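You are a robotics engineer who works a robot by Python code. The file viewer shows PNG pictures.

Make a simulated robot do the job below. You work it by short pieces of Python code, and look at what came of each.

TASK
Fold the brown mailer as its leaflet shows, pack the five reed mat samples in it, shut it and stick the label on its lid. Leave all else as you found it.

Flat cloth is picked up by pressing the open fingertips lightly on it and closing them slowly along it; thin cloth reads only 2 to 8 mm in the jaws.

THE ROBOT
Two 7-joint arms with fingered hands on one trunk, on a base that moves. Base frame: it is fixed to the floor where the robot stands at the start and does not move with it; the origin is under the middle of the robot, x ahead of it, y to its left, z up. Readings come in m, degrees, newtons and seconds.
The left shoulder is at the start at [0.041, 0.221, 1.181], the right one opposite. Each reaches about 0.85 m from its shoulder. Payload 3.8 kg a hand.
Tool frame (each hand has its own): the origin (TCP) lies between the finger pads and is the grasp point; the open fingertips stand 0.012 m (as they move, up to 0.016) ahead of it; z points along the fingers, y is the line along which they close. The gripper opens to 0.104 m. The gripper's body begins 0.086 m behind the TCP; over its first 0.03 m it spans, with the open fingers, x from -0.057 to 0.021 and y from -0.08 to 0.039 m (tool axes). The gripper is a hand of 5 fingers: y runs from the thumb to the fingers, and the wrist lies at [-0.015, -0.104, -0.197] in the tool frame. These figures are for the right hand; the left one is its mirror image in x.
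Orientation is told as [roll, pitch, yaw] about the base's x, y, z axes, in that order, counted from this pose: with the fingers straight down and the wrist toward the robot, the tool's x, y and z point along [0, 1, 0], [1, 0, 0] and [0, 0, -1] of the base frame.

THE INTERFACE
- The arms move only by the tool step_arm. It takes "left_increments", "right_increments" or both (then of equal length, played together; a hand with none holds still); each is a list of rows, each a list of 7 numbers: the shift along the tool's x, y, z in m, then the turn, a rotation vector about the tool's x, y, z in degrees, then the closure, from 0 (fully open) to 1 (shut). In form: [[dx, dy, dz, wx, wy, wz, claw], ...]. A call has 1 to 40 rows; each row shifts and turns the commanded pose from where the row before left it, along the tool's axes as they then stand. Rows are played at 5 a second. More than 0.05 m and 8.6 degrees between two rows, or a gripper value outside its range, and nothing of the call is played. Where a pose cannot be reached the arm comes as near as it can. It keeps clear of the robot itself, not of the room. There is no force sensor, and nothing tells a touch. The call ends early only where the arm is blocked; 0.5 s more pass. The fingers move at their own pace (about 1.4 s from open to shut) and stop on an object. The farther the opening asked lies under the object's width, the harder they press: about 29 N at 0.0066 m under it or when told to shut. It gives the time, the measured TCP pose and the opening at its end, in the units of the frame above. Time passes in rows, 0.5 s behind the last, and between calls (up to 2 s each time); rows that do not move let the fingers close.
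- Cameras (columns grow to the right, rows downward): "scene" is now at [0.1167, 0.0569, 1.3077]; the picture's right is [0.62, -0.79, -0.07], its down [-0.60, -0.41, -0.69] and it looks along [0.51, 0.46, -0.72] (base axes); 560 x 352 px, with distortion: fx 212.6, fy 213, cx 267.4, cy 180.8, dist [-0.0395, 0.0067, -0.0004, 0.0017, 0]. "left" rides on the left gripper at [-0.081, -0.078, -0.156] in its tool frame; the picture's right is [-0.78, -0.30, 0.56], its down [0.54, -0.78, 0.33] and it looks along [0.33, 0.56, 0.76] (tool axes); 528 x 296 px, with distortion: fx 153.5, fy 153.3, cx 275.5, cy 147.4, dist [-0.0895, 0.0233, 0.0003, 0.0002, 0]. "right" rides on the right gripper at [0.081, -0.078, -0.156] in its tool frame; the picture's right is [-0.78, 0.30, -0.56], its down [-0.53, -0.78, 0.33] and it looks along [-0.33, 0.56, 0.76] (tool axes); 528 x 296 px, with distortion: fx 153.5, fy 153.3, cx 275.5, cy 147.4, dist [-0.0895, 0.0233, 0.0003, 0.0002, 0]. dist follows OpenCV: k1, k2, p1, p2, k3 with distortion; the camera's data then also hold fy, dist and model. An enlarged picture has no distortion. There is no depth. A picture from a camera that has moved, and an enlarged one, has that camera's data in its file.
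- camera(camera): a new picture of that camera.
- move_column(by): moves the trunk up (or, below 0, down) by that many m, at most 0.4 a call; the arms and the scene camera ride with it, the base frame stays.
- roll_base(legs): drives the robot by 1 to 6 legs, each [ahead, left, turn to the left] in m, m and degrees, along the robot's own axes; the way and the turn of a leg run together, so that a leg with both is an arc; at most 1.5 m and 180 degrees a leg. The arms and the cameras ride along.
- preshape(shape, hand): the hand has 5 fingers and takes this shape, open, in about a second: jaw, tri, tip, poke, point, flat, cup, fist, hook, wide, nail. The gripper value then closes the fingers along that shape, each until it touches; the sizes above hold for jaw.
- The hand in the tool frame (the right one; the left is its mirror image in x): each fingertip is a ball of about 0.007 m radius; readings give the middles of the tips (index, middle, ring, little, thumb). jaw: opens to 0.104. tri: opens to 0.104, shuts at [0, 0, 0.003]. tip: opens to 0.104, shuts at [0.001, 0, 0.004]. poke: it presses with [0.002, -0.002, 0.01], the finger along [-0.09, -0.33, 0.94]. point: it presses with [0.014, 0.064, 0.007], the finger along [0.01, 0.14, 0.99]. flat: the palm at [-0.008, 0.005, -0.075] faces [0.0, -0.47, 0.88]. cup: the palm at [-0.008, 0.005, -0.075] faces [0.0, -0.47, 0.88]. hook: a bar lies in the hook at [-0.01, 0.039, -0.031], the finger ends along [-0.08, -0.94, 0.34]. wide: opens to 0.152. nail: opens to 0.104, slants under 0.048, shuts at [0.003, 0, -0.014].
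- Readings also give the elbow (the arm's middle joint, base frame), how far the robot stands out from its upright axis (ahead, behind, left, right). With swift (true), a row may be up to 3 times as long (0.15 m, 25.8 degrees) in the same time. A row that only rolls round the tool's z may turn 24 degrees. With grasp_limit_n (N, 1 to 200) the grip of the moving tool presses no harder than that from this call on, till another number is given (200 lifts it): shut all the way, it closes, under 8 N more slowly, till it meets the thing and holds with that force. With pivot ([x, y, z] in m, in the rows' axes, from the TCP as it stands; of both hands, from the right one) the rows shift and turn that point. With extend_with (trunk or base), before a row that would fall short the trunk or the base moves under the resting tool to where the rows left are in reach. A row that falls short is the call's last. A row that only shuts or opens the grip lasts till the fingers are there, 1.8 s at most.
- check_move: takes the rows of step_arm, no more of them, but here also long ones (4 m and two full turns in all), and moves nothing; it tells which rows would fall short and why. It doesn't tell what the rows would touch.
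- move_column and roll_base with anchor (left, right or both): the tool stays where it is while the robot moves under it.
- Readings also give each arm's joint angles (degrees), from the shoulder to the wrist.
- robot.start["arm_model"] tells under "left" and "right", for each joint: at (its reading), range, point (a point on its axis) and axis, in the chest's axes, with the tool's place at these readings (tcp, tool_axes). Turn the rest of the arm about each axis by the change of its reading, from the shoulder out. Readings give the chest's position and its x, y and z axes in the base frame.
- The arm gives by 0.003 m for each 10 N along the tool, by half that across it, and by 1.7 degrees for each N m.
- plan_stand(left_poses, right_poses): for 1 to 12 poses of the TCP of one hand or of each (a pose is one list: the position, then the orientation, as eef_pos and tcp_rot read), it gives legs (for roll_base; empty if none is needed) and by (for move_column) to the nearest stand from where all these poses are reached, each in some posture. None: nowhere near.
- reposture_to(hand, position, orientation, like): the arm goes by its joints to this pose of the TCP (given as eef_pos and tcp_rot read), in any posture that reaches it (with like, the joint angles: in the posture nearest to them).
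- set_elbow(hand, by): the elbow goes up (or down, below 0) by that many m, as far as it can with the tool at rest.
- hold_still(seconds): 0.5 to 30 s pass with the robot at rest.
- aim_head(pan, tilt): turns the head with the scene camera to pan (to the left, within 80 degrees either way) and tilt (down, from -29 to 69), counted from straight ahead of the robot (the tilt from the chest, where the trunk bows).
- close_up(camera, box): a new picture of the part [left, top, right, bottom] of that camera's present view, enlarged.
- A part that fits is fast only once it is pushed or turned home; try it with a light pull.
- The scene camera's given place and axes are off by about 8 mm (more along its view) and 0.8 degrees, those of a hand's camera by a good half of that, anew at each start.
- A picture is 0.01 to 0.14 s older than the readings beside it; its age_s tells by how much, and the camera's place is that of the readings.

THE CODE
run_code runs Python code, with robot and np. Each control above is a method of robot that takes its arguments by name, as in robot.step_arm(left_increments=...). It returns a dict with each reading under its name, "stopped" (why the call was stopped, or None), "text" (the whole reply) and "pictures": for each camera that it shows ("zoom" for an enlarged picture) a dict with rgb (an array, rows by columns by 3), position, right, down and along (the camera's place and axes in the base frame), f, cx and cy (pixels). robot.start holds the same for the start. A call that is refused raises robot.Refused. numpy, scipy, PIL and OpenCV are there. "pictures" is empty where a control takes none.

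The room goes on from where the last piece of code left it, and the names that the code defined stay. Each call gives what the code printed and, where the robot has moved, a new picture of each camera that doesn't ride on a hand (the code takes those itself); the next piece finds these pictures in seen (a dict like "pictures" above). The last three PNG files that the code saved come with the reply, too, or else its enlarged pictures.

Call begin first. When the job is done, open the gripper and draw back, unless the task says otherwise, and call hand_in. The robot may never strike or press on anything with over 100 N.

Request:
begin()

```text
The code runs in /workdir/runs/start0.
time_s: 0.0
left_eef_pos: [0.3014, 0.3966, 0.9335]
left_tcp_rot: [-0.1, 0.0, 0.0]
left_grip_width: 0.1037
left_shape: jaw
left_fingertips: [[-0.0058, 0.0586, 0.0037], [0.0113, 0.059, 0.0033], [0.0285, 0.0599, -0.0002], [0.0436, 0.0573, -0.0193], [-0.0001, -0.0585, 0.0027]]
left_joint angles: [-23.3, 23.5, 49.7, 143.8, 53.4, -91.1, -5.2]
left_elbow: [-0.0698, 0.3567, 0.9453]
right_eef_pos: [0.5944, 0.0426, 1.0012]
right_tcp_rot: [0.0, 0.0, 0.0]
right_grip_width: 0.1038
right_shape: jaw
right_fingertips: [[0.0061, 0.0577, 0.003], [-0.0112, 0.0586, 0.0033], [-0.0279, 0.0589, 0.0002], [-0.0425, 0.0567, -0.0189], [-0.0004, -0.059, 0.0021]]
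right_joint angles: [96.5, 13.6, -87.5, 79.9, -124.3, 78.1, -110.9]
right_elbow: [0.3292, -0.2622, 1.1843]
trunk travel left (down, up): [-0.256, 0.2]
robot x, y, heading: [0.0048, -0.0009, -0.1]
stands out: [0.671, 0.321, 0.459, 0.325]
chest position: [-0.0, 0.0002, 1.1842]
chest axes: [[0.9943, 0.0, -0.1063], [0.0, 1.0, -0.0001], [0.1063, 0.0001, 0.9943]]
head pan, tilt: [38.3, 41.7]
at 0 s; pictures: scene
```

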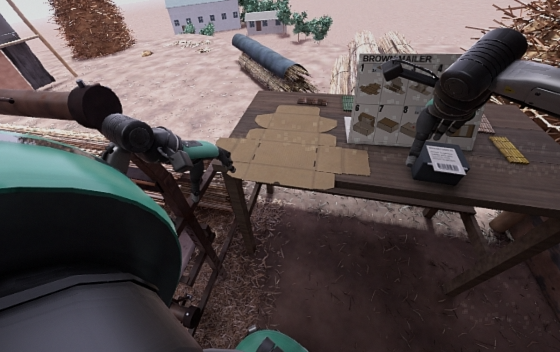

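```python
import json
print({k:(v if k!='pictures' else None) for k,v in robot.start.items()})
from PIL import Image
r=robot.close_up(camera='scene',box=[330,40,490,160])
Image.fromarray(r['pictures']['zoom']['rgb']).save('a.png')
print(r['text'])
r=robot.close_up(camera='scene',box=[200,80,390,200])
Image.fromarray(r['pictures']['zoom']['rgb']).save('b.png')
r=robot.camera(camera='right')
Image.fromarray(r['pictures']['right']['rgb']).save('c.png')
```

```text
{'stopped': None, 'text': 'time_s: 0.0\nleft_eef_pos: [0.3014, 0.3966, 0.9335]\nleft_tcp_rot: [-0.1, 0.0, 0.0]\nleft_grip_width: 0.1037\nleft_shape: jaw\nleft_fingertips: [[-0.0058, 0.0586, 0.0037], [0.0113, 0.059, 0.0033], [0.0285, 0.0599, -0.0002], [0.0436, 0.0573, -0.0193], [-0.0001, -0.0585, 0.0027]]\nleft_joint angles: [-23.3, 23.5, 49.7, 143.8, 53.4, -91.1, -5.2]\nleft_elbow: [-0.0698, 0.3567, 0.9453]\nright_eef_pos: [0.5944, 0.0426, 1.0012]\nright_tcp_rot: [0.0, 0.0, 0.0]\nright_grip_width: 0.1038\nright_shape: jaw\nright_fingertips: [[0.0061, 0.0577, 0.003], [-0.0112, 0.0586, 0.0033], [-0.0279, 0.0589, 0.0002], [-0.0425, 0.0567, -0.0189], [-0.0004, -0.059, 0.0021]]\nright_joint angles: [96.5, 13.6, -87.5, 79.9, -124.3, 78.1, -110.9]\nright_elbow: [0.3292, -0.2622, 1.1843]\ntrunk travel left (down, up): [-0.256, 0.2]\nrobot x, y, heading: [0.0048, -0.0009, -0.1]\nstands out: [0.671, 0.321, 0.459, 0.325]\nchest position: [-0.0, 0.0002, 1.1842]\nchest axes: [[0.9943, 0.0, -0.1063], [0.0, 1.0, -0.0001], [0.1063, 0.0001, 0.9943]]\nhead pan, tilt: [38.3, 41.7]', 'time_s': 0.0, 'left_eef_pos': [0.3014, 0.3966, 0.9335], 'left_tcp_rot': [-0.1, 0.0, 0.0], 'left_grip_width': 0.1037, 'left_shape': 'jaw', 'left_fingertips': [[-0.0058, 0.0586, 0.0037], [0.0113, 0.059, 0.0033], [0.0285, 0.0599, -0.0002], [0.0436, 0.0573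, -0.0193], [-0.0001, -0.0585, 0.0027]], 'left_joint angles': [-23.3, 23.5, 49.7, 143.8, 53.4, -91.1, -5.2], 'left_elbow': [-0.0698, 0.3567, 0.9453], 'right_eef_pos': [0.5944, 0.0426, 1.0012], 'right_tcp_rot': [0.0, 0.0, 0.0], 'right_grip_width': 0.1038, 'right_shape': 'jaw', 'right_fingertips': [[0.0061, 0.0577, 0.003], [-0.0112, 0.0586, 0.0033], [-0.0279, 0.0589, 0.0002], [-0.0425, 0.0567, -0.0189], [-0.0004, -0.059, 0.0021]], 'right_joint angles': [96.5, 13.6, -87.5, 79.9, -124.3, 78.1, -110.9], 'right_elbow': [0.3292, -0.2622, 1.1843], 'trunk travel left (down, up)': [-0.256, 0.2], 'robot x, y, heading': [0.0048, -0.0009, -0.1], 'stands out': [0.671, 0.321, 0.459, 0.325], 'chest position': [-0.0, 0.0002, 1.1842], 'chest axes': [[0.9943, 0.0, -0.1063], [0.0, 1.0, -0.0001], [0.1063, 0.0001, 0.9943]], 'head pan, tilt': [38.3, 41.7], 'pictures': None, 'arm_model': {'left': {'at': [-23.28, 23.54, 49.68, 143.81, 53.4, -91.09, -5.18], 'range': [[-66.0, 170.0], [-23.0, 147.0], [-147.0, 147.0], [2.0, 144.0], [-164.0, 164.0], [-115.0, 115.0], [-172.0, 172.0]], 'point': [[0.0398, 0.152, 0.0003], [0.0398, 0.221, 0.0003], [0.008, 0.256, -0.0735], [-0.0449, 0.3583, -0.245], [0.0408, 0.3914, -0.1863], [0.2001, 0.4116, -0.0315], [0.2377, 0.4115, -0.0717]], 'axis': [[0.0, -1.0, -0.0001], [0.9186, 0.0, -0.3951], [0.3622, -0.3994, 0.8422], [0.5983, -0.5932, -0.5386], [-0.7143, -0.0904, -0.6939], [0.0654, -0.9959, 0.0624], [-0.6831, 0.0009, 0.7303]], 'slides': [False, False, False, False, False, False, False], 'tcp': [0.3249, 0.3964, -0.2166], 'tool_axes': [[0.0006, 1.0, -0.0007], [0.9944, -0.0005, 0.106], [0.106, -0.0008, -0.9944]]}, 'right': {'at': [96.5, 13.6, -87.52, 79.87, -124.33, 78.14, -110.86], 'range': [[-66.0, 170.0], [-23.0, 147.0], [-147.0, 147.0], [2.0, 144.0], [-164.0, 164.0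], [-115.0, 115.0], [-172.0, 172.0]], 'point': [[0.0398, -0.1522, 0.0002], [0.0398, -0.2212, 0.0002], [0.1244, -0.2418, 0.0099], [0.3285, -0.2612, 0.0344], [0.3969, -0.1771, 0.0465], [0.485, 0.0269, 0.0662], [0.5225, 0.0269, 0.026]], 'axis': [[0.0, -1.0, -0.0001], [0.1134, 0.0001, -0.9936], [0.9657, -0.2352, 0.1102], [-0.1234, -0.0422, 0.9915], [0.3948, 0.9145, 0.088], [-0.6823, 0.356, -0.6385], [0.6833, 0.0, -0.7302]], 'slides': [False, False, False, False, False, False, False], 'tcp': [0.6098, 0.0419, -0.1189], 'tool_axes': [[0.0, 1.0, 0.0], [0.9943, 0.0, 0.1063], [0.1063, 0.0, -0.9943]]}}}
2.78 times; it has an f, cx and cy of its own
at 0 s; pictures: a.png, b.png, c.png
```

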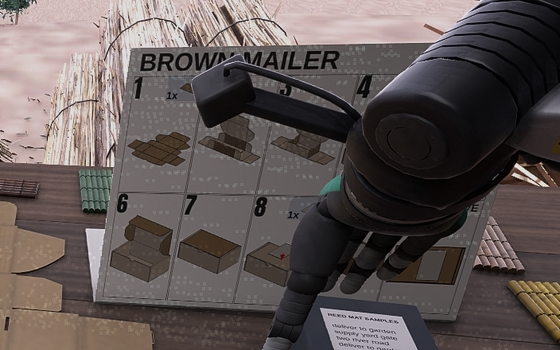

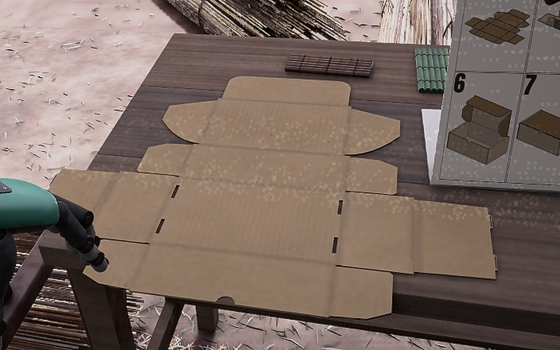

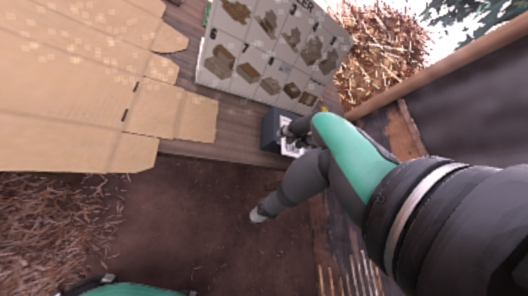

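```python
import numpy as np, cv2
from PIL import Image, ImageDraw
from scipy.spatial.transform import Rotation as Rot
R0=np.array([[0,1,0],[1,0,0],[0,0,-1.]]).T
def rpy2R(rpy): return Rot.from_euler('xyz',rpy,degrees=True).as_matrix()@R0
def R2rpy(R): return Rot.from_matrix(R@R0.T).as_euler('xyz',degrees=True)
S=dict(robot.start)
def upd(r):
    for k,v in r.items():
        if k not in('pictures','text'): S[k]=v
    return r
def pose(h): return np.array(S[h+'_eef_pos'],float), rpy2R(S[h+'_tcp_rot'])
CMD={h:pose(h) for h in('left','right')}
GR={'left':0.,'right':0.}
def rows_between(p0,Ra,p1,Rb,g,n=None,step=0.04,ang=7.5):
    rv=Rot.from_matrix(Ra.T@Rb).as_rotvec()
    if n is None:
        n=max(1,int(np.ceil(np.linalg.norm(p1-p0)/step-1e-9)),int(np.ceil(np.degrees(np.linalg.norm(rv))/ang-1e-9)))
    rows=[];R=Ra.copy()
    dR=Rot.from_rotvec(rv/n).as_matrix()
    for i in range(n):
        d=R.T@((p1-p0)/n)
        rows.append([*map(float,d),*map(float,np.degrees(rv/n)),float(g)])
        R=R@dR
    return rows
def show(h=None):
    for k in (['left','right'] if h is None else [h]):
        print(k,S[k+'_eef_pos'],S[k+'_tcp_rot'],'w',S[k+'_grip_width'],'q',S[k+'_joint angles'],'t',S['time_s'])
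p,R=pose('right')
rows=rows_between(p,R,np.array([0.40,-0.25,1.05]),R,0)
r=upd(robot.step_arm(right_increments=rows)); print(r['text'])
print(r['pictures'].keys())
r=robot.close_up(camera='scene',box=[345,45,485,155])
Image.fromarray(r['pictures']['zoom']['rgb']).save('a.png')
print({k:v for k,v in r['pictures']['zoom'].items() if k!='rgb'})
r=robot.camera(camera='scene')
print({k:v for k,v in r['pictures']['scene'].items() if k!='rgb'})
```

```text
time_s: 2.4
left_eef_pos: [0.3009, 0.3965, 0.9336]
left_tcp_rot: [-0.1, 0.0, 0.0]
left_grip_width: 0.1037
left_shape: jaw
left_fingertips: [[-0.0058, 0.0586, 0.0037], [0.0113, 0.059, 0.0033], [0.0285, 0.0599, -0.0002], [0.0436, 0.0573, -0.0193], [-0.0001, -0.0585, 0.0027]]
left_joint angles: [-23.3, 23.5, 49.7, 143.8, 53.4, -91.1, -5.2]
left_elbow: [-0.0698, 0.3567, 0.9453]
right_eef_pos: [0.3996, -0.2509, 1.0497]
right_tcp_rot: [0.1, -0.1, 0.1]
right_grip_width: 0.1036
right_shape: jaw
right_fingertips: [[0.0061, 0.0577, 0.003], [-0.0112, 0.0586, 0.0033], [-0.0279, 0.0589, 0.0002], [-0.0425, 0.0567, -0.0189], [-0.0004, -0.059, 0.0021]]
right_joint angles: [98.4, 87.1, -77.5, 140.5, -108.5, 77.3, -124.7]
right_elbow: [0.0837, -0.5105, 1.1879]
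right joints allow a turn about the tool's z of: [310.0, -30.0]
trunk travel left (down, up): [-0.256, 0.2]
robot x, y, heading: [0.0047, -0.0009, -0.1]
stands out: [0.476, 0.321, 0.459, 0.578]
chest position: [-0.0004, 0.0, 1.1842]
chest axes: [[0.9944, 0.0002, -0.106], [-0.0002, 1.0, 0.0001], [0.106, 0.0, 0.9944]]
head pan, tilt: [38.3, 41.6]
dict_keys([])
{'position': array([0.1163, 0.0567, 1.3077]), 'right': array([ 0.616 , -0.785 , -0.0657]), 'down': array([-0.5979, -0.4116, -0.6878]), 'along': array([ 0.5128,  0.463 , -0.723 ]), 'f': 644.9, 'cx': -181.7, 'cy': 428.4, 'age_s': 0.029}
{'position': array([0.1163, 0.0567, 1.3077]), 'right': array([ 0.616 , -0.785 , -0.0657]), 'down': array([-0.5979, -0.4116, -0.6878]), 'along': array([ 0.5128,  0.463 , -0.723 ]), 'f': 212.6, 'cx': 267.4, 'cy': 180.8, 'fy': 213.0, 'dist': array([-0.0395,  0.0067, -0.0004,  0.0017,  0.    ]), 'model': 'radial', 'age_s': 0.029}
at 2 s; pictures: scene, a.png
```

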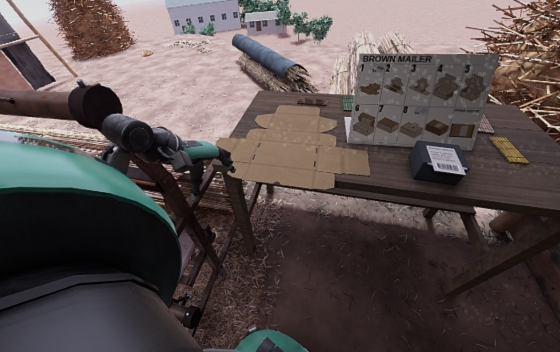

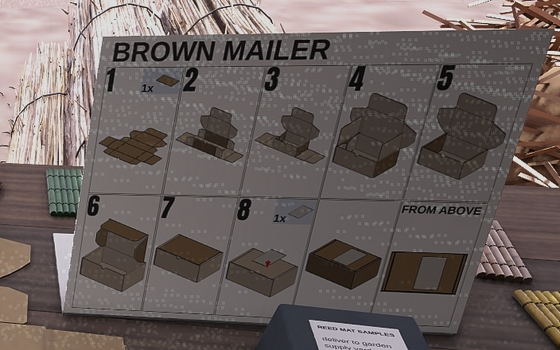

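```python
def zoom(box,name,cam='scene',scale=2):
    r=robot.close_up(camera=cam,box=[int(b) for b in box])
    p=r['pictures']['zoom']
    im=Image.fromarray(p['rgb'])
    if scale!=1: im=im.resize((im.width*scale,im.height*scale),Image.LANCZOS)
    if name: im.save(name)
    return p
zoom([355,60,435,110],'a.png');zoom([415,60,495,110],'b.png');zoom([348,100,428,148],'c.png')
```

```text
at 2 s; pictures: a.png, b.png, c.png
```

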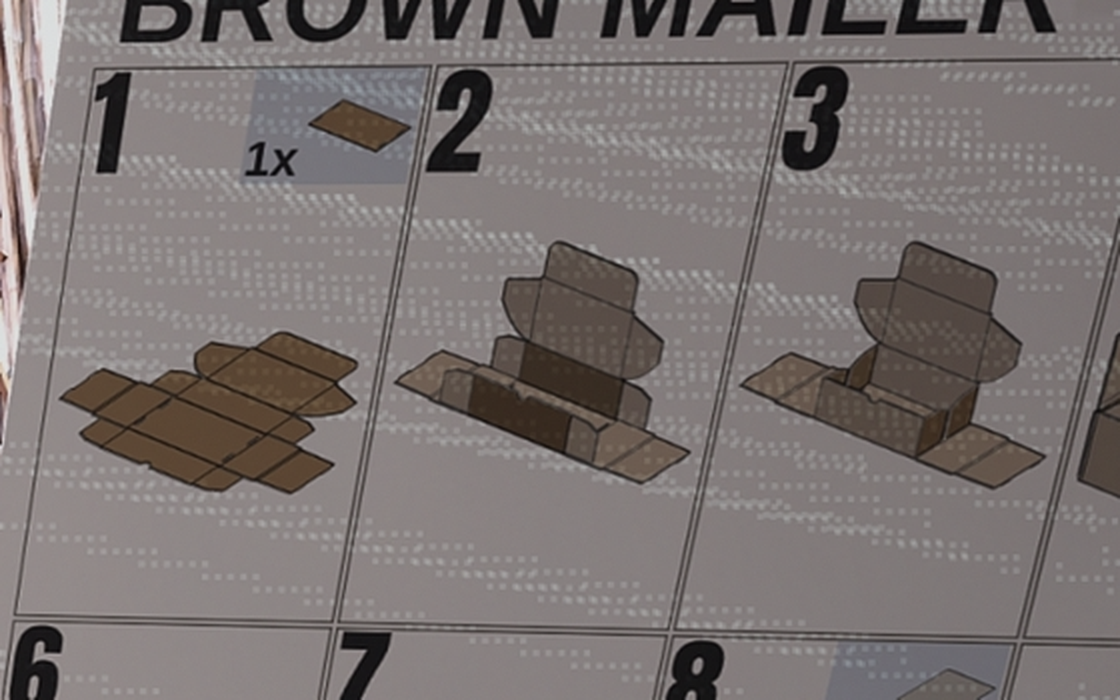

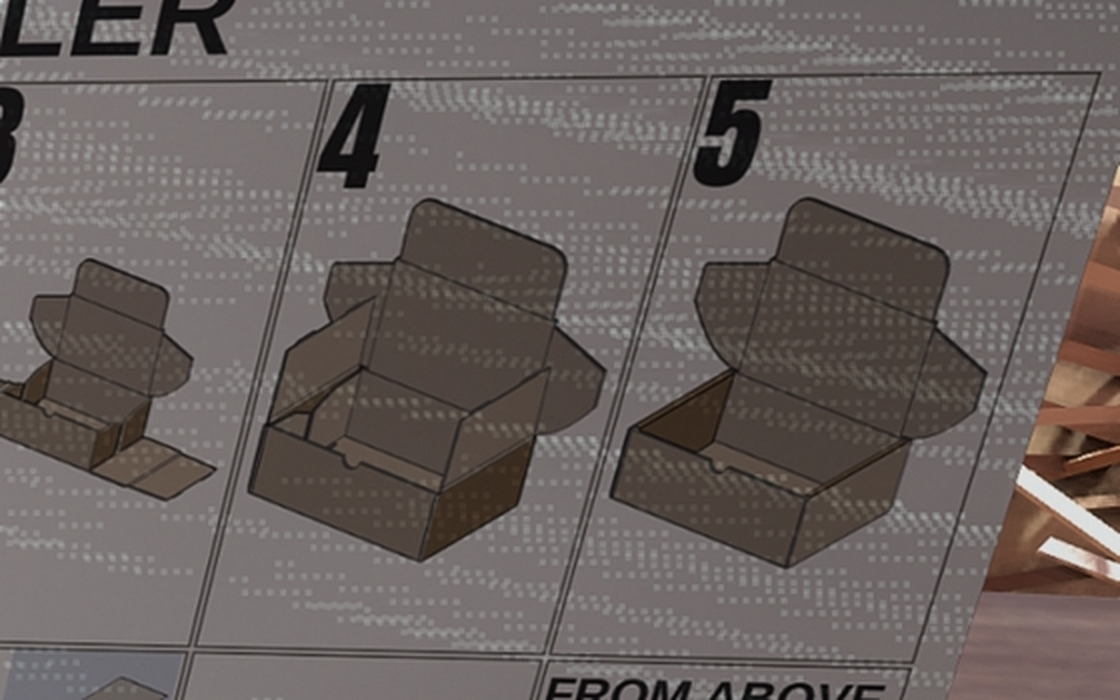

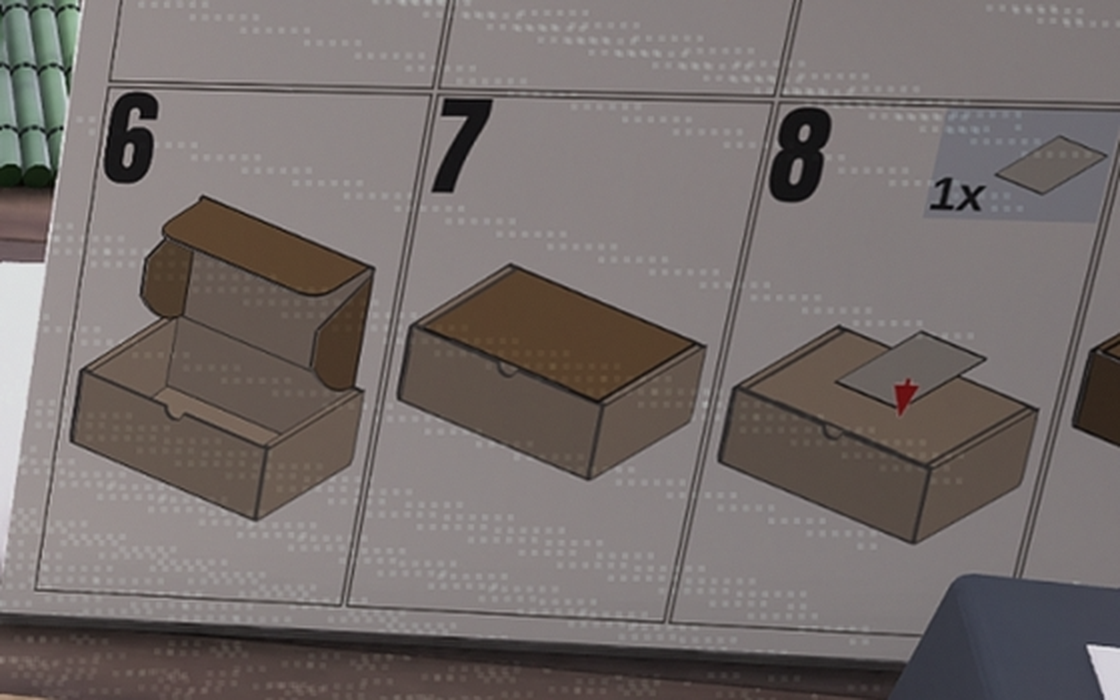

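```python
zoom([405,100,485,150],'a.png');zoom([400,135,480,190],'b.png');zoom([460,90,560,190],'c.png')
```

```text
at 2 s; pictures: a.png, b.png, c.png
```

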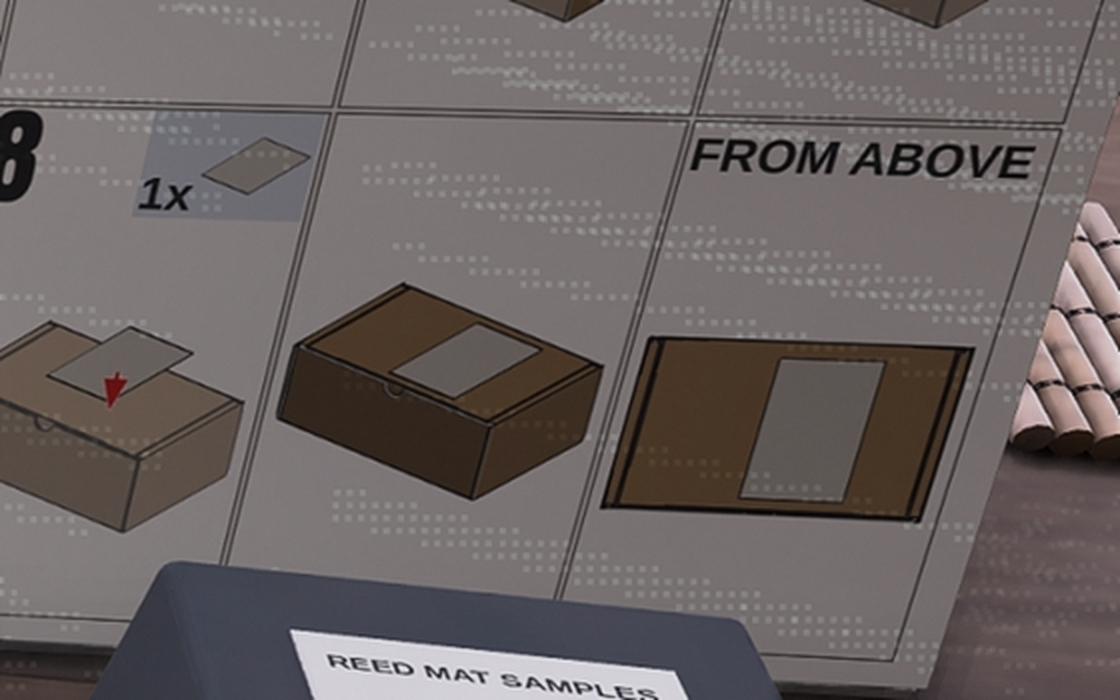

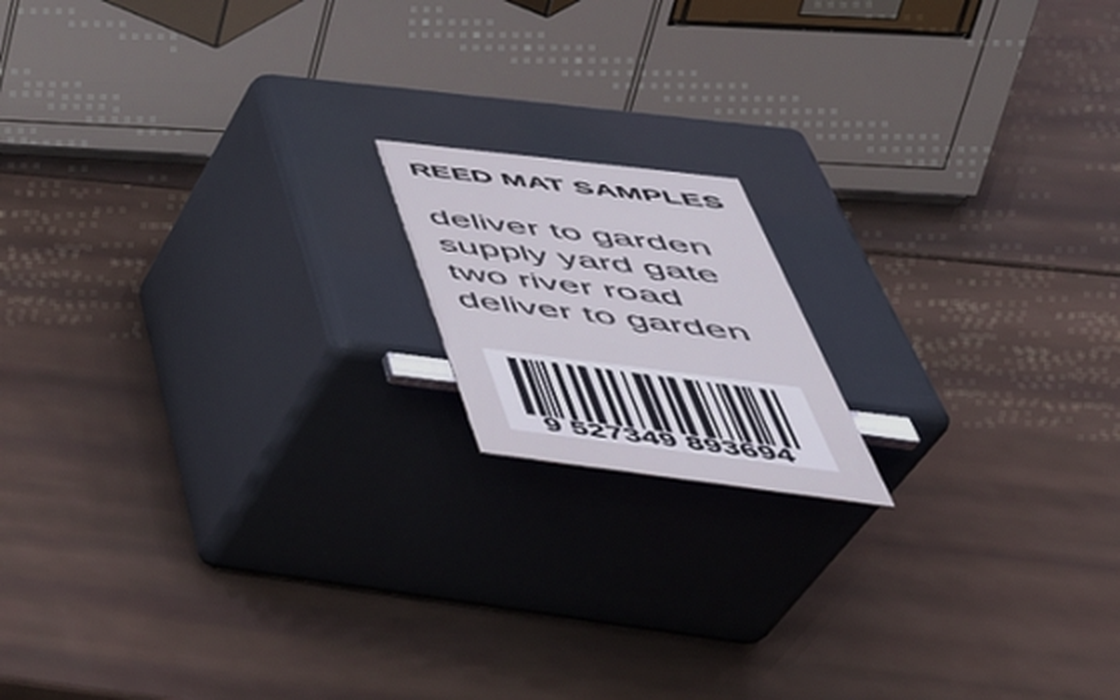

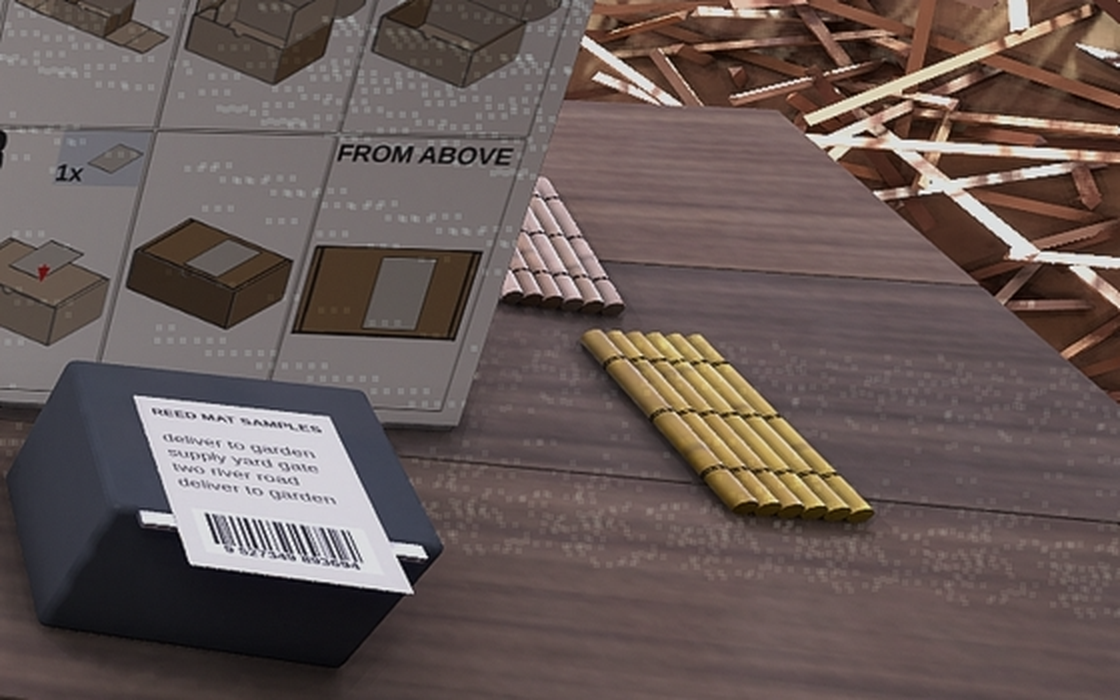

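```python
def cam(name,save=None,scale=2):
    p=robot.camera(camera=name)['pictures'][name]
    if save:
        im=Image.fromarray(p['rgb']); im=im.resize((im.width*scale,im.height*scale),Image.LANCZOS); im.save(save)
    return p
def Kd(p):
    K=np.array([[p['f'],0,p['cx']],[0,p.get('fy',p['f']),p['cy']],[0,0,1.]])
    d=np.array(p.get('dist',np.zeros(5)),float)
    return K,d
def Rc(p): return np.array([p['right'],p['down'],p['along']],float).T
def ray(p,uv):
    K,d=Kd(p)
    x=cv2.undistortPointsIter(np.array([[uv]],float),K,d,None,None,(cv2.TERM_CRITERIA_COUNT|cv2.TERM_CRITERIA_EPS,50,1e-9))[0,0]
    v=Rc(p)@np.array([x[0],x[1],1.]); return np.array(p['position'],float),v/np.linalg.norm(v)
def onz(p,uv,z):
    o,v=ray(p,uv); return o+v*(z-o[2])/v[2]
def proj(p,X):
    X=np.atleast_2d(np.array(X,float)); K,d=Kd(p)
    Xc=(X-np.array(p['position']))@Rc(p)
    uv,_=cv2.projectPoints(Xc.reshape(-1,1,3),np.zeros(3),np.zeros(3),K,d)
    return uv.reshape(-1,2)
def tri(*obs):
    A=np.zeros((3,3));b=np.zeros(3);rs=[]
    for p,uv in obs:
        o,v=ray(p,uv);M=np.eye(3)-np.outer(v,v);A+=M;b+=M@o;rs.append((o,M))
    X=np.linalg.solve(A,b)
    return X,[float(np.linalg.norm(M@(X-o))) for o,M in rs]
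np.set_printoptions(precision=4,suppress=True)
s0=cam('scene','a.png');l0=cam('left','b.png');r0=cam('right','c.png')
```

```text
at 2 s; pictures: a.png, b.png, c.png
```

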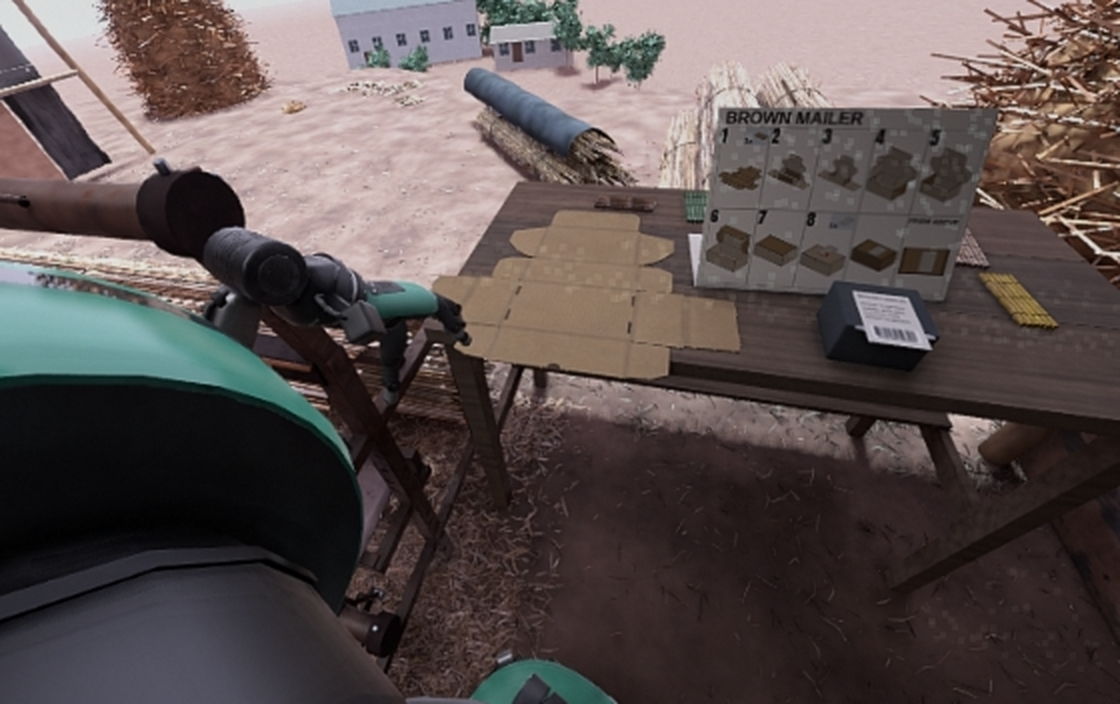

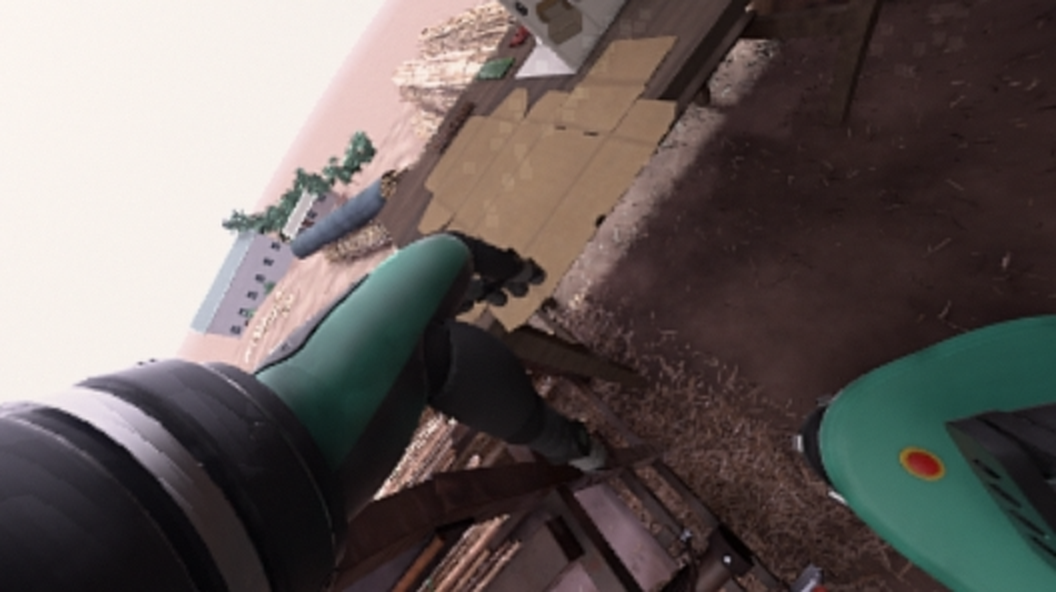

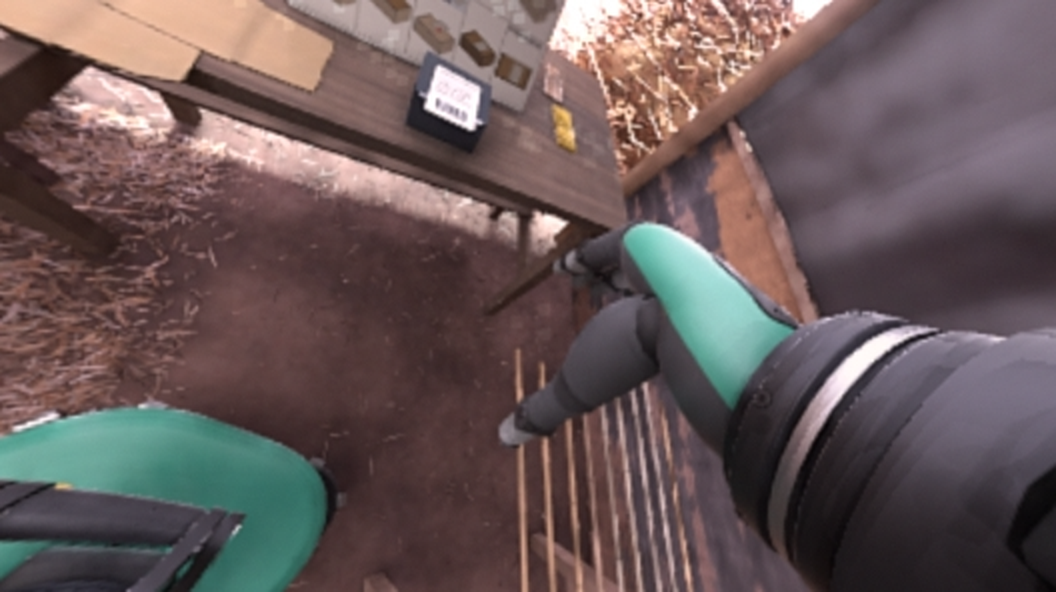

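```python
h=lambda a,b:(a/2-.25,b/2-.25)
for nm,s,l,rr in [('ear',(667,377),(677,100),(184,80)),('sf_front',(739,351),(674,37),(313,90)),('sf_back',(735,302),(612,41),(332,42))]:
    print(nm,tri((s0,h(*s)),(l0,h(*l)),(r0,h(*rr))))
for z in (0.75,0.8):
    print(z)
    for nm,uv in dict(tBL=(518,182),tBR=(1030,211),tFL=(425,330),tF1=(670,381),tF2=(1119,420),brown=(625,204),green=(696,205),yellow=(1018,300),pink=(972,250),leafL=(697,287),leafR=(946,302),disp=(912,371)).items():
        print(nm,onz(s0,h(*uv),z))
```

```text
ear (array([0.5683, 0.1877, 0.8055]), [0.005328302955513505, 0.0029346727405277855, 0.0029560562746634086])
sf_front (array([0.6787, 0.121 , 0.8061]), [0.0006388781910587842, 0.00336263187082014, 0.0032636881289890376])
sf_back (array([0.7868, 0.1711, 0.8086]), [0.0032624350372501615, 0.0033067230052357182, 0.006153407610263816])
0.75
tBL [1.0839 0.9314 0.75  ]
tBR [ 1.621  -0.2847  0.75  ]
tFL [0.4554 0.6525 0.75  ]
tF1 [0.6072 0.1974 0.75  ]
tF2 [ 0.9156 -0.385   0.75  ]
brown [1.1228 0.5797 0.75  ]
green [1.2154 0.4161 0.75  ]
yellow [ 1.1801 -0.2632  0.75  ]
pink [ 1.3399 -0.1808  0.75  ]
leafL [0.8769 0.2669 0.75  ]
leafR [ 1.0975 -0.1516  0.75  ]
disp [ 0.8565 -0.1237  0.75  ]
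0.8
tBL [0.9972 0.853  0.8   ]
tBR [ 1.4861 -0.2541  0.8   ]
tFL [0.425  0.5991 0.8   ]
tF1 [0.5632 0.1848 0.8   ]
tF2 [ 0.8439 -0.3454  0.8   ]
brown [1.0325 0.5328 0.8   ]
green [1.1169 0.3838 0.8   ]
yellow [ 1.0847 -0.2345  0.8   ]
pink [ 1.2302 -0.1595  0.8   ]
leafL [0.8087 0.248  0.8   ]
leafR [ 1.0095 -0.133   0.8   ]
disp [ 0.7902 -0.1076  0.8   ]
at 2 s; pictures: none, as the robot has not moved
```

```python
upd(robot.aim_head(pan=75,tilt=50)); s1=cam('scene','a.png')
upd(robot.aim_head(pan=20,tilt=65)); s2=cam('scene','b.png')
upd(robot.aim_head(pan=-50,tilt=45)); s3=cam('scene','c.png')
```

```text
at 7 s; pictures: scene, a.png, b.png, c.png
```

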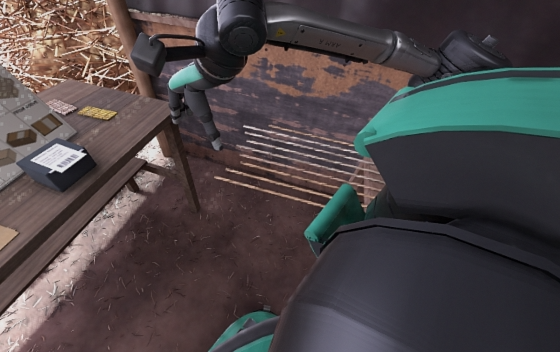

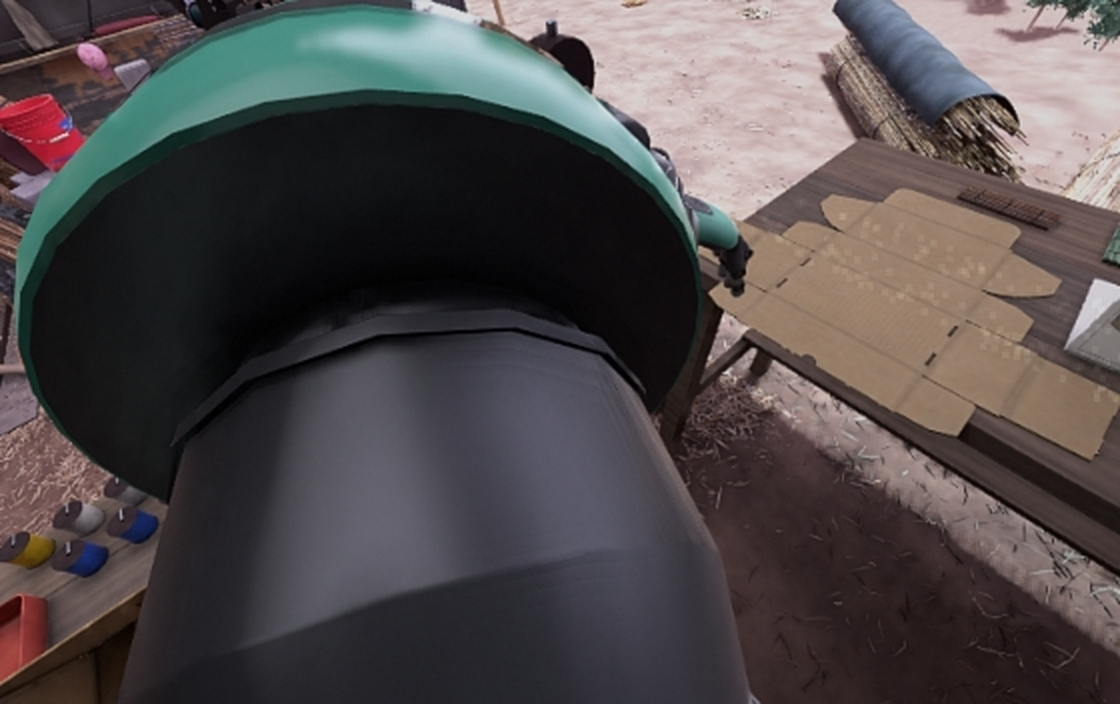

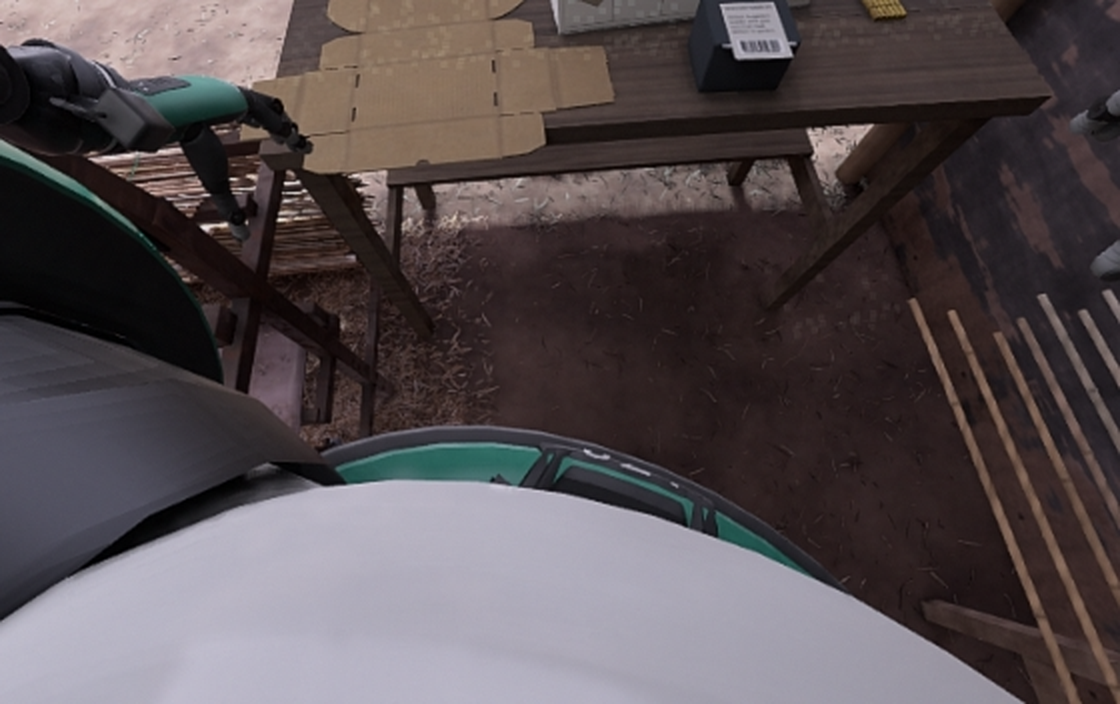

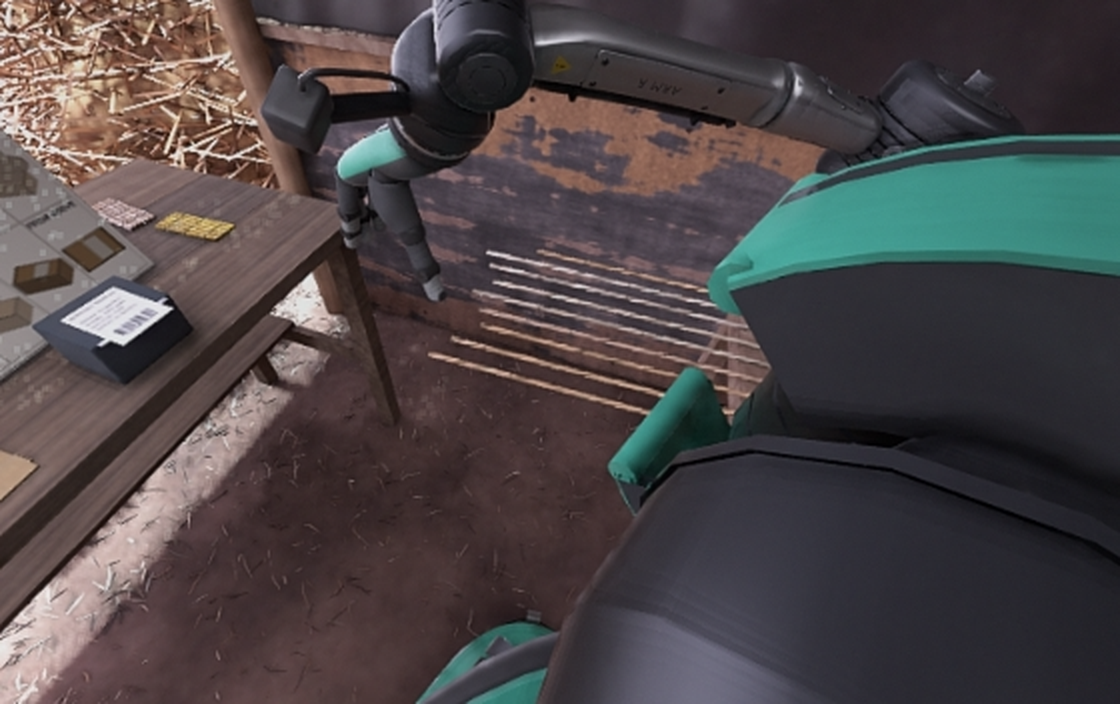

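```python
TH=np.radians(24.0)
RT=Rot.from_euler('z',TH).as_matrix()
def T(X): return np.array(X)@RT   # world->table
def W(X): return np.array(X)@RT.T
for nm,uv in dict(legFL=(430,335),legFR=(772,305),mach_foot=(385,390),mach2=(365,430),mach3=(390,250),rackfoot=(925,605),shelfL=(430,208),shelfR=(737,183)).items():
    print(nm,T(onz(s2,h(*uv),0)))
for nm,uv in dict(tFR=(1050,97),tFL=(262,145),notch=(423,160),bFL=(350,131),bFR=(497,115),bBL=(357,67),bBR=(493,53)).items():
    print(nm,T(onz(s2,h(*uv),0.805)))
for nm,uv in dict(tBL=(518,182),tBR=(1030,211),tFL=(425,330),brown=(625,204),green=(696,205),yellow=(1018,300),pink=(972,250),leafL=(697,287),leafR=(946,302),disp=(912,371)).items():
    print(nm,T(onz(s0,h(*uv),0.805)))
X,e=tri((s0,h(163,163)),(s1,h(551,25)));print(T(X),e)
```

```text
legFL [0.6765 0.332  0.    ]
legFR [ 0.6847 -0.8009  0.    ]
mach_foot [ 0.4998  0.475  -0.    ]
mach2 [0.3763 0.5327 0.    ]
mach3 [1.0216 0.4822 0.    ]
rackfoot [-0.2164 -0.9876  0.    ]
shelfL [1.1907 0.3394 0.    ]
shelfR [ 1.1898 -0.8041  0.    ]
tFR [ 0.6238 -0.818   0.805 ]
tFL [0.6541 0.3751 0.805 ]
notch [0.5916 0.1237 0.805 ]
bFL [0.6633 0.2381 0.805 ]
bFR [0.6667 0.013  0.805 ]
bBL [0.805  0.2392 0.805 ]
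bBR [0.8057 0.0144 0.805 ]
tBL [1.2468 0.37   0.805 ]
tBR [ 1.2432 -0.8283  0.805 ]
tFL [0.627  0.3708 0.805 ]
brown [1.1498 0.0662 0.805 ]
green [ 1.1661 -0.1025  0.805 ]
yellow [ 0.888  -0.6489  0.805 ]
pink [ 1.0498 -0.6397  0.805 ]
leafL [ 0.8327 -0.1013  0.805 ]
leafR [ 0.8609 -0.5268  0.805 ]
disp [ 0.6727 -0.4155  0.805 ]
[0.4522 0.4844 1.1719] [0.00043801022631099145, 0.00043801022631101595]
at 7 s; pictures: none, as the robot has not moved
```

```python
p,R=pose('left')
rows=rows_between(p,R,np.array([0.42,0.22,1.03]),R,0)
r=upd(robot.step_arm(left_increments=rows)); show(); print(S['left_elbow'])
upd(robot.aim_head(pan=10,tilt=45))
r=upd(robot.roll_base(legs=[[0,0,24]])); print(r['text'])
```

```text
left [0.3076, 0.3921, 0.9368] [0.0, 0.1, 0.0] w 0.1037 q [-22.2, 24.9, 48.2, 144.0, 52.6, -91.7, -3.2] t 7.8
right [0.4012, -0.2508, 1.0502] [0.0, 0.0, 0.0] w 0.1036 q [98.4, 86.8, -77.5, 140.4, -108.6, 77.5, -124.6] t 7.8
[-0.064, 0.3624, 0.9451]
time_s: 11.2
left_eef_pos: [0.1212, 0.4837, 0.9378]
left_tcp_rot: [-0.1, 0.0, 24.0]
left_grip_width: 0.1037
left_shape: jaw
left_fingertips: [[-0.0058, 0.0586, 0.0037], [0.0113, 0.059, 0.0033], [0.0285, 0.0599, -0.0002], [0.0436, 0.0573, -0.0193], [-0.0001, -0.0585, 0.0027]]
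left_joint angles: [-22.2, 24.8, 48.3, 144.0, 52.7, -91.6, -3.3]
left_elbow: [-0.2046, 0.3094, 0.9472]
right_eef_pos: [0.4684, -0.0648, 1.0499]
right_tcp_rot: [0.0, -0.1, 24.0]
right_grip_width: 0.1036
right_shape: jaw
right_fingertips: [[0.0061, 0.0577, 0.003], [-0.0112, 0.0586, 0.0033], [-0.0279, 0.0589, 0.0002], [-0.0425, 0.0567, -0.0189], [-0.0004, -0.059, 0.0021]]
right_joint angles: [98.4, 86.8, -77.5, 140.3, -108.6, 77.6, -124.6]
right_elbow: [0.2868, -0.4317, 1.1888]
trunk travel left (down, up): [-0.256, 0.2]
robot x, y, heading: [-0.0016, 0.0005, 23.9]
stands out: [0.477, 0.364, 0.453, 0.578]
chest position: [-0.0002, 0.0003, 1.1842]
chest axes: [[0.9081, 0.405, -0.1062], [-0.4073, 0.9133, 0.0002], [0.097, 0.0431, 0.9943]]
head pan, tilt: [9.9, 45.0]
at 11 s; pictures: scene
```

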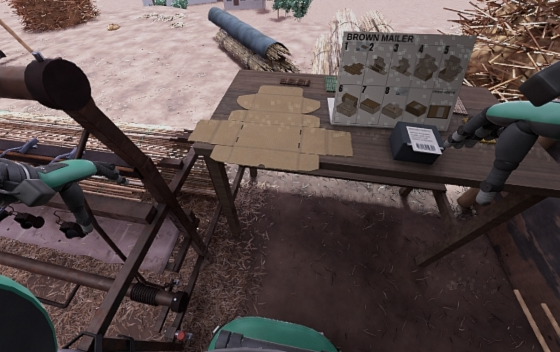

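```python
AM=robot.start['arm_model']
def fk_chest(hn,q,pts=False):
    m=AM[hn]; R=np.eye(3); t=np.zeros(3); P=[]; A=[]
    for i in range(7):
        a=np.array(m['axis'][i]);a=a/np.linalg.norm(a); p=np.array(m['point'][i])
        P.append(R@p+t); A.append(R@a)
        Ri=Rot.from_rotvec(a*np.radians(q[i]-m['at'][i])).as_matrix()
        t=R@(p-Ri@p)+t; R=R@Ri
    X=R@np.array(m['tcp'])+t; Q=R@np.array(m['tool_axes']).T
    return (X,Q,np.array(P),np.array(A)) if pts else (X,Q)
def chest(): return np.array(S['chest position']),np.array(S['chest axes']).T
def fk(hn,q,pts=False):
    c,C=chest(); o=fk_chest(hn,q,True)
    return (c+C@o[0],C@o[1],o[2]@C.T+c) if pts else (c+C@o[0],C@o[1])
for hn in('left','right'):
    X,Q,P=fk(hn,S[hn+'_joint angles'],True); print(X,R2rpy(Q),S[hn+'_eef_pos'],P[3],S[hn+'_elbow'])
    print(np.linalg.norm(np.diff(P,axis=0),axis=1))
def ik(hn,Xw,Rw,q0,it=80,ch=None,margin=2):
    c,C=chest() if ch is None else ch
    Xt=C.T@(Xw-c); Rt=C.T@Rw; q=np.array(q0,float); rg=np.array(AM[hn]['range'])
    for k in range(it):
        X,Q,P,A=fk_chest(hn,q,True)
        e=np.r_[Xt-X,0.25*Rot.from_matrix(Rt@Q.T).as_rotvec()]
        if np.linalg.norm(e)<3e-4: break
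        J=np.vstack([np.cross(A,X-P).T,0.25*A.T])
        w=np.ones(7)
        for _ in range(2):
            Jw=J*w
            dq=w*(Jw.T@np.linalg.solve(Jw@Jw.T+1e-4*np.eye(6),e))
            w=w*~(((q<=rg[:,0]+margin+1e-6)&(dq<0))|((q>=rg[:,1]-margin-1e-6)&(dq>0)))
        dq=np.degrees(dq); dq*=min(1,15/max(np.abs(dq).max(),1e-9))
        q=np.clip(q+dq,rg[:,0]+margin,rg[:,1]-margin)
    return q,np.linalg.norm(e)
def ik_all(hn,Xw,Rw,n=30,ch=None,seed=0):
    rng=np.random.default_rng(seed); rg=np.array(AM[hn]['range']); out=[]
    for i in range(n):
        q,e=ik(hn,Xw,Rw,rng.uniform(rg[:,0],rg[:,1]),ch=ch)
        if e<1e-3: out.append(q)
    return out
def TR(rpy): return RT@rpy2R(rpy)
for q in ik_all('left',W([0.45,0.18,1.0]),TR([0,0,0])):
    print(q.round(0),T(fk('left',q,True)[2][3]))
```

```text
[0.1199 0.4824 0.9382] [-0.052  -0.0563 24.0924] [0.1212, 0.4837, 0.9378] [-0.2071  0.3061  0.9457] [-0.2046, 0.3094, 0.9472]
[0.069  0.0876 0.2066 0.109  0.223  0.055 ]
[ 0.4673 -0.0657  1.0499] [-0.0414 -0.0131 23.9199] [0.4684, -0.0648, 1.0499] [ 0.285  -0.4321  1.1882] [0.2868, -0.4317, 1.1888]
[0.069  0.0876 0.2065 0.1091 0.2231 0.055 ]
[  42.   47.  -28.  132. -140.  101. -132.] [0.1839 0.4246 1.0253]
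[  62.   61.  -51.  132. -129.   89. -120.] [0.183  0.4664 1.1059]
[ -17.  145.   20.  132. -107.   36.  -90.] [0.1595 0.3808 1.3956]
[-17. 145.  20. 132.  73. -36.  90.] [0.1597 0.3822 1.3944]
[ 147.   56. -141.  132. -112.   56. -100.] [0.1706 0.4518 1.3064]
[105.  67. -96. 132.  60. -75.  70.] [0.179  0.479  1.1986]
[ 86.  67. -77. 132.  57. -80.  66.] [0.1808 0.4781 1.1633]
[  31.   22.  -13.  132.   20. -113.   26.] [0.1798 0.3246 0.944 ]
[ 150.   53. -144.  132.   68.  -54.   81.] [0.1693 0.4448 1.3196]
[ 27. -21.   2. 132. 159. 112. 164.] [0.1624 0.1175 0.9348]
[  34.   33.  -19.  132. -151.  109. -143.] [0.1824 0.3737 0.974 ]
[-64. 114.  72. 132.  61. -71.  72.] [0.1776 0.4772 1.221 ]
[-64. 114.  72. 132.  61. -71.  72.] [0.1776 0.4772 1.221 ]
at 11 s; pictures: none, as the robot has not moved
```

```python
def tpose(hn):
    p,R=pose(hn); return T(p),RT.T@R
def trpy(R): return R2rpy(R)
def st(hn=None):
    for k in (['left','right'] if hn is None else [hn]):
        p,R=tpose(k); print(k,'T',p.round(4),R2rpy(R).round(1),'w',S[k+'_grip_width'],'q',np.round(S[k+'_joint angles']).astype(int).tolist(),'el',T(S[k+'_elbow']).round(2),'t',S['time_s'])
def asR(o): 
    o=np.array(o,float); return o if o.shape==(3,3) else rpy2R(o)
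def path_rows(p,R,wps,g0,step=0.03,ang=7.0):
    rows=[]
    for w in wps:
        p1=np.array(w[0],float) if w[0] is not None else p
        R1=asR(w[1]) if len(w)>1 and w[1] is not None else R
        g=w[2] if len(w)>2 and w[2] is not None else g0
        n=w[3] if len(w)>3 else None
        rows+=rows_between(p,R,p1,R1,g,n,step,ang); p,R,g0=p1,R1,g
    return rows,p,R,g0
p,R=tpose('left')
rows,*_=path_rows(p,R,[([0.36,0.33,0.93],None),([0.50,0.22,0.95],None)],0)
print(robot.check_move(left_increments=rows)['text'])
```

```text
every row is in reach
left fingertips at the last pose, as now bent (base frame): [[0.422, 0.421, 0.948], [0.416, 0.437, 0.947], [0.41, 0.453, 0.95], [0.401, 0.465, 0.969], [0.313, 0.379, 0.949]]
at 11 s; pictures: scene
```

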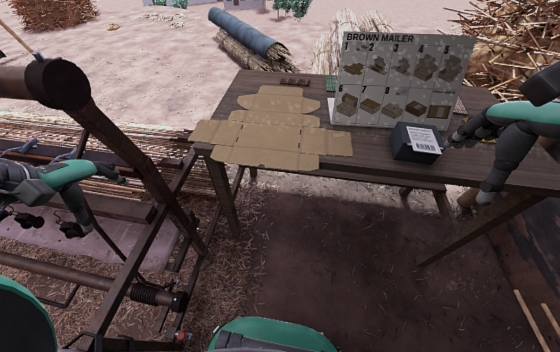

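```python
CM={hn:tpose(hn) for hn in('left','right')}
GR={'left':0.,'right':0.}
class Short(Exception): pass
def sync(*hs):
    for hn in (hs or('left','right')): CM[hn]=tpose(hn)
def err(hn):
    p,R=tpose(hn); return p-CM[hn][0], np.degrees(Rot.from_matrix(R@CM[hn][1].T).as_rotvec())
LAST={}
def go(left=None,right=None,step=0.03,ang=7.0,check=True,quiet=False,tol=0.012,**kw):
    """waypoints (pos,rot,grip,nrows) in table frame"""
    rr={};end={}
    for hn,w in(('left',left),('right',right)):
        if w is None: continue
        rows,p,R,g=path_rows(*CM[hn],w,GR[hn],step,ang); rr[hn]=rows; end[hn]=(p,R,g)
    n=max(len(v) for v in rr.values())
    for hn in rr: rr[hn]+= [[0,0,0,0,0,0,end[hn][2]]]*(n-len(rr[hn]))
    for i in range(0,n,40):
        a={hn+'_increments':rr[hn][i:i+40] for hn in rr}
        if check:
            t=robot.check_move(**a)['text']
            if not t.startswith('every row is in reach'):
                if i>0: sync(*rr)
                raise Short('CHECK (chunk %d): '%i+t)
        r=upd(robot.step_arm(**a,**kw)); LAST['r']=r
        if r['stopped']:
            print('STOPPED',r['stopped']); sync(*rr); st()
            for hn in rr: GR[hn]=end[hn][2]
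            raise Short(r['stopped'])
    for hn in rr:
        CM[hn]=end[hn][:2]; GR[hn]=end[hn][2]
        e,a=err(hn)
        if not quiet: st(hn); print('   err mm',(e*1000).round(1),'deg',a.round(1))
        if np.linalg.norm(e)>tol: raise Short('off by %s'%e)
    return r
go(left=[([0.36,0.33,0.93],None),([0.50,0.22,0.95],None)])
r=upd(robot.move_column(by=0.12)); print(r['stopped']); sync(); st()
print(S['chest position'],S['chest axes'],S['trunk travel left (down, up)'])
```

```text
left T [0.499 0.219 0.951] [-0.1 -0.1 -0.1] w 0.1037 q [28, 32, -13, 122, 26, -96, 26] el [0.16 0.37 0.96] t 14.2
   err mm [-1. -1.  1.] deg [-0.  -0.1 -0.1]
None
left T [0.4997 0.2186 1.069 ] [-0.1  0.2 -0.1] w 0.1037 q [26, 29, -14, 116, 25, -95, 24] el [0.15 0.36 1.09] t 16.3
right T [ 0.4011 -0.2506  1.1688] [-0.1  0.   0. ] w 0.1036 q [62, 81, -48, 136, -113, 80, -127] el [ 0.08 -0.51  1.29] t 16.3
[-0.0232, -0.0108, 1.3083] [[0.9136, 0.4061, -0.0182], [-0.4062, 0.9138, 0.0001], [0.0167, 0.0073, 0.9998]] [-0.376, 0.08]
at 16 s; pictures: scene
```

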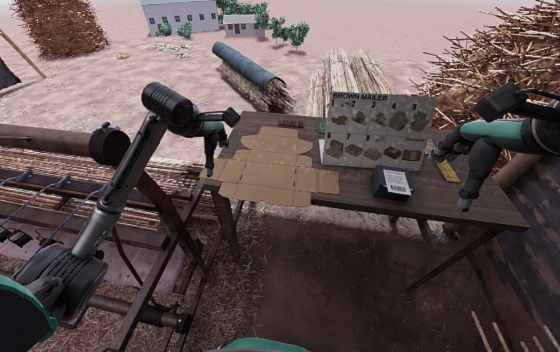

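```python
s4=cam('scene','a.png')
z1=zoom([60,100,230,230],'b.png')
```

```text
at 16 s; pictures: a.png, b.png
```

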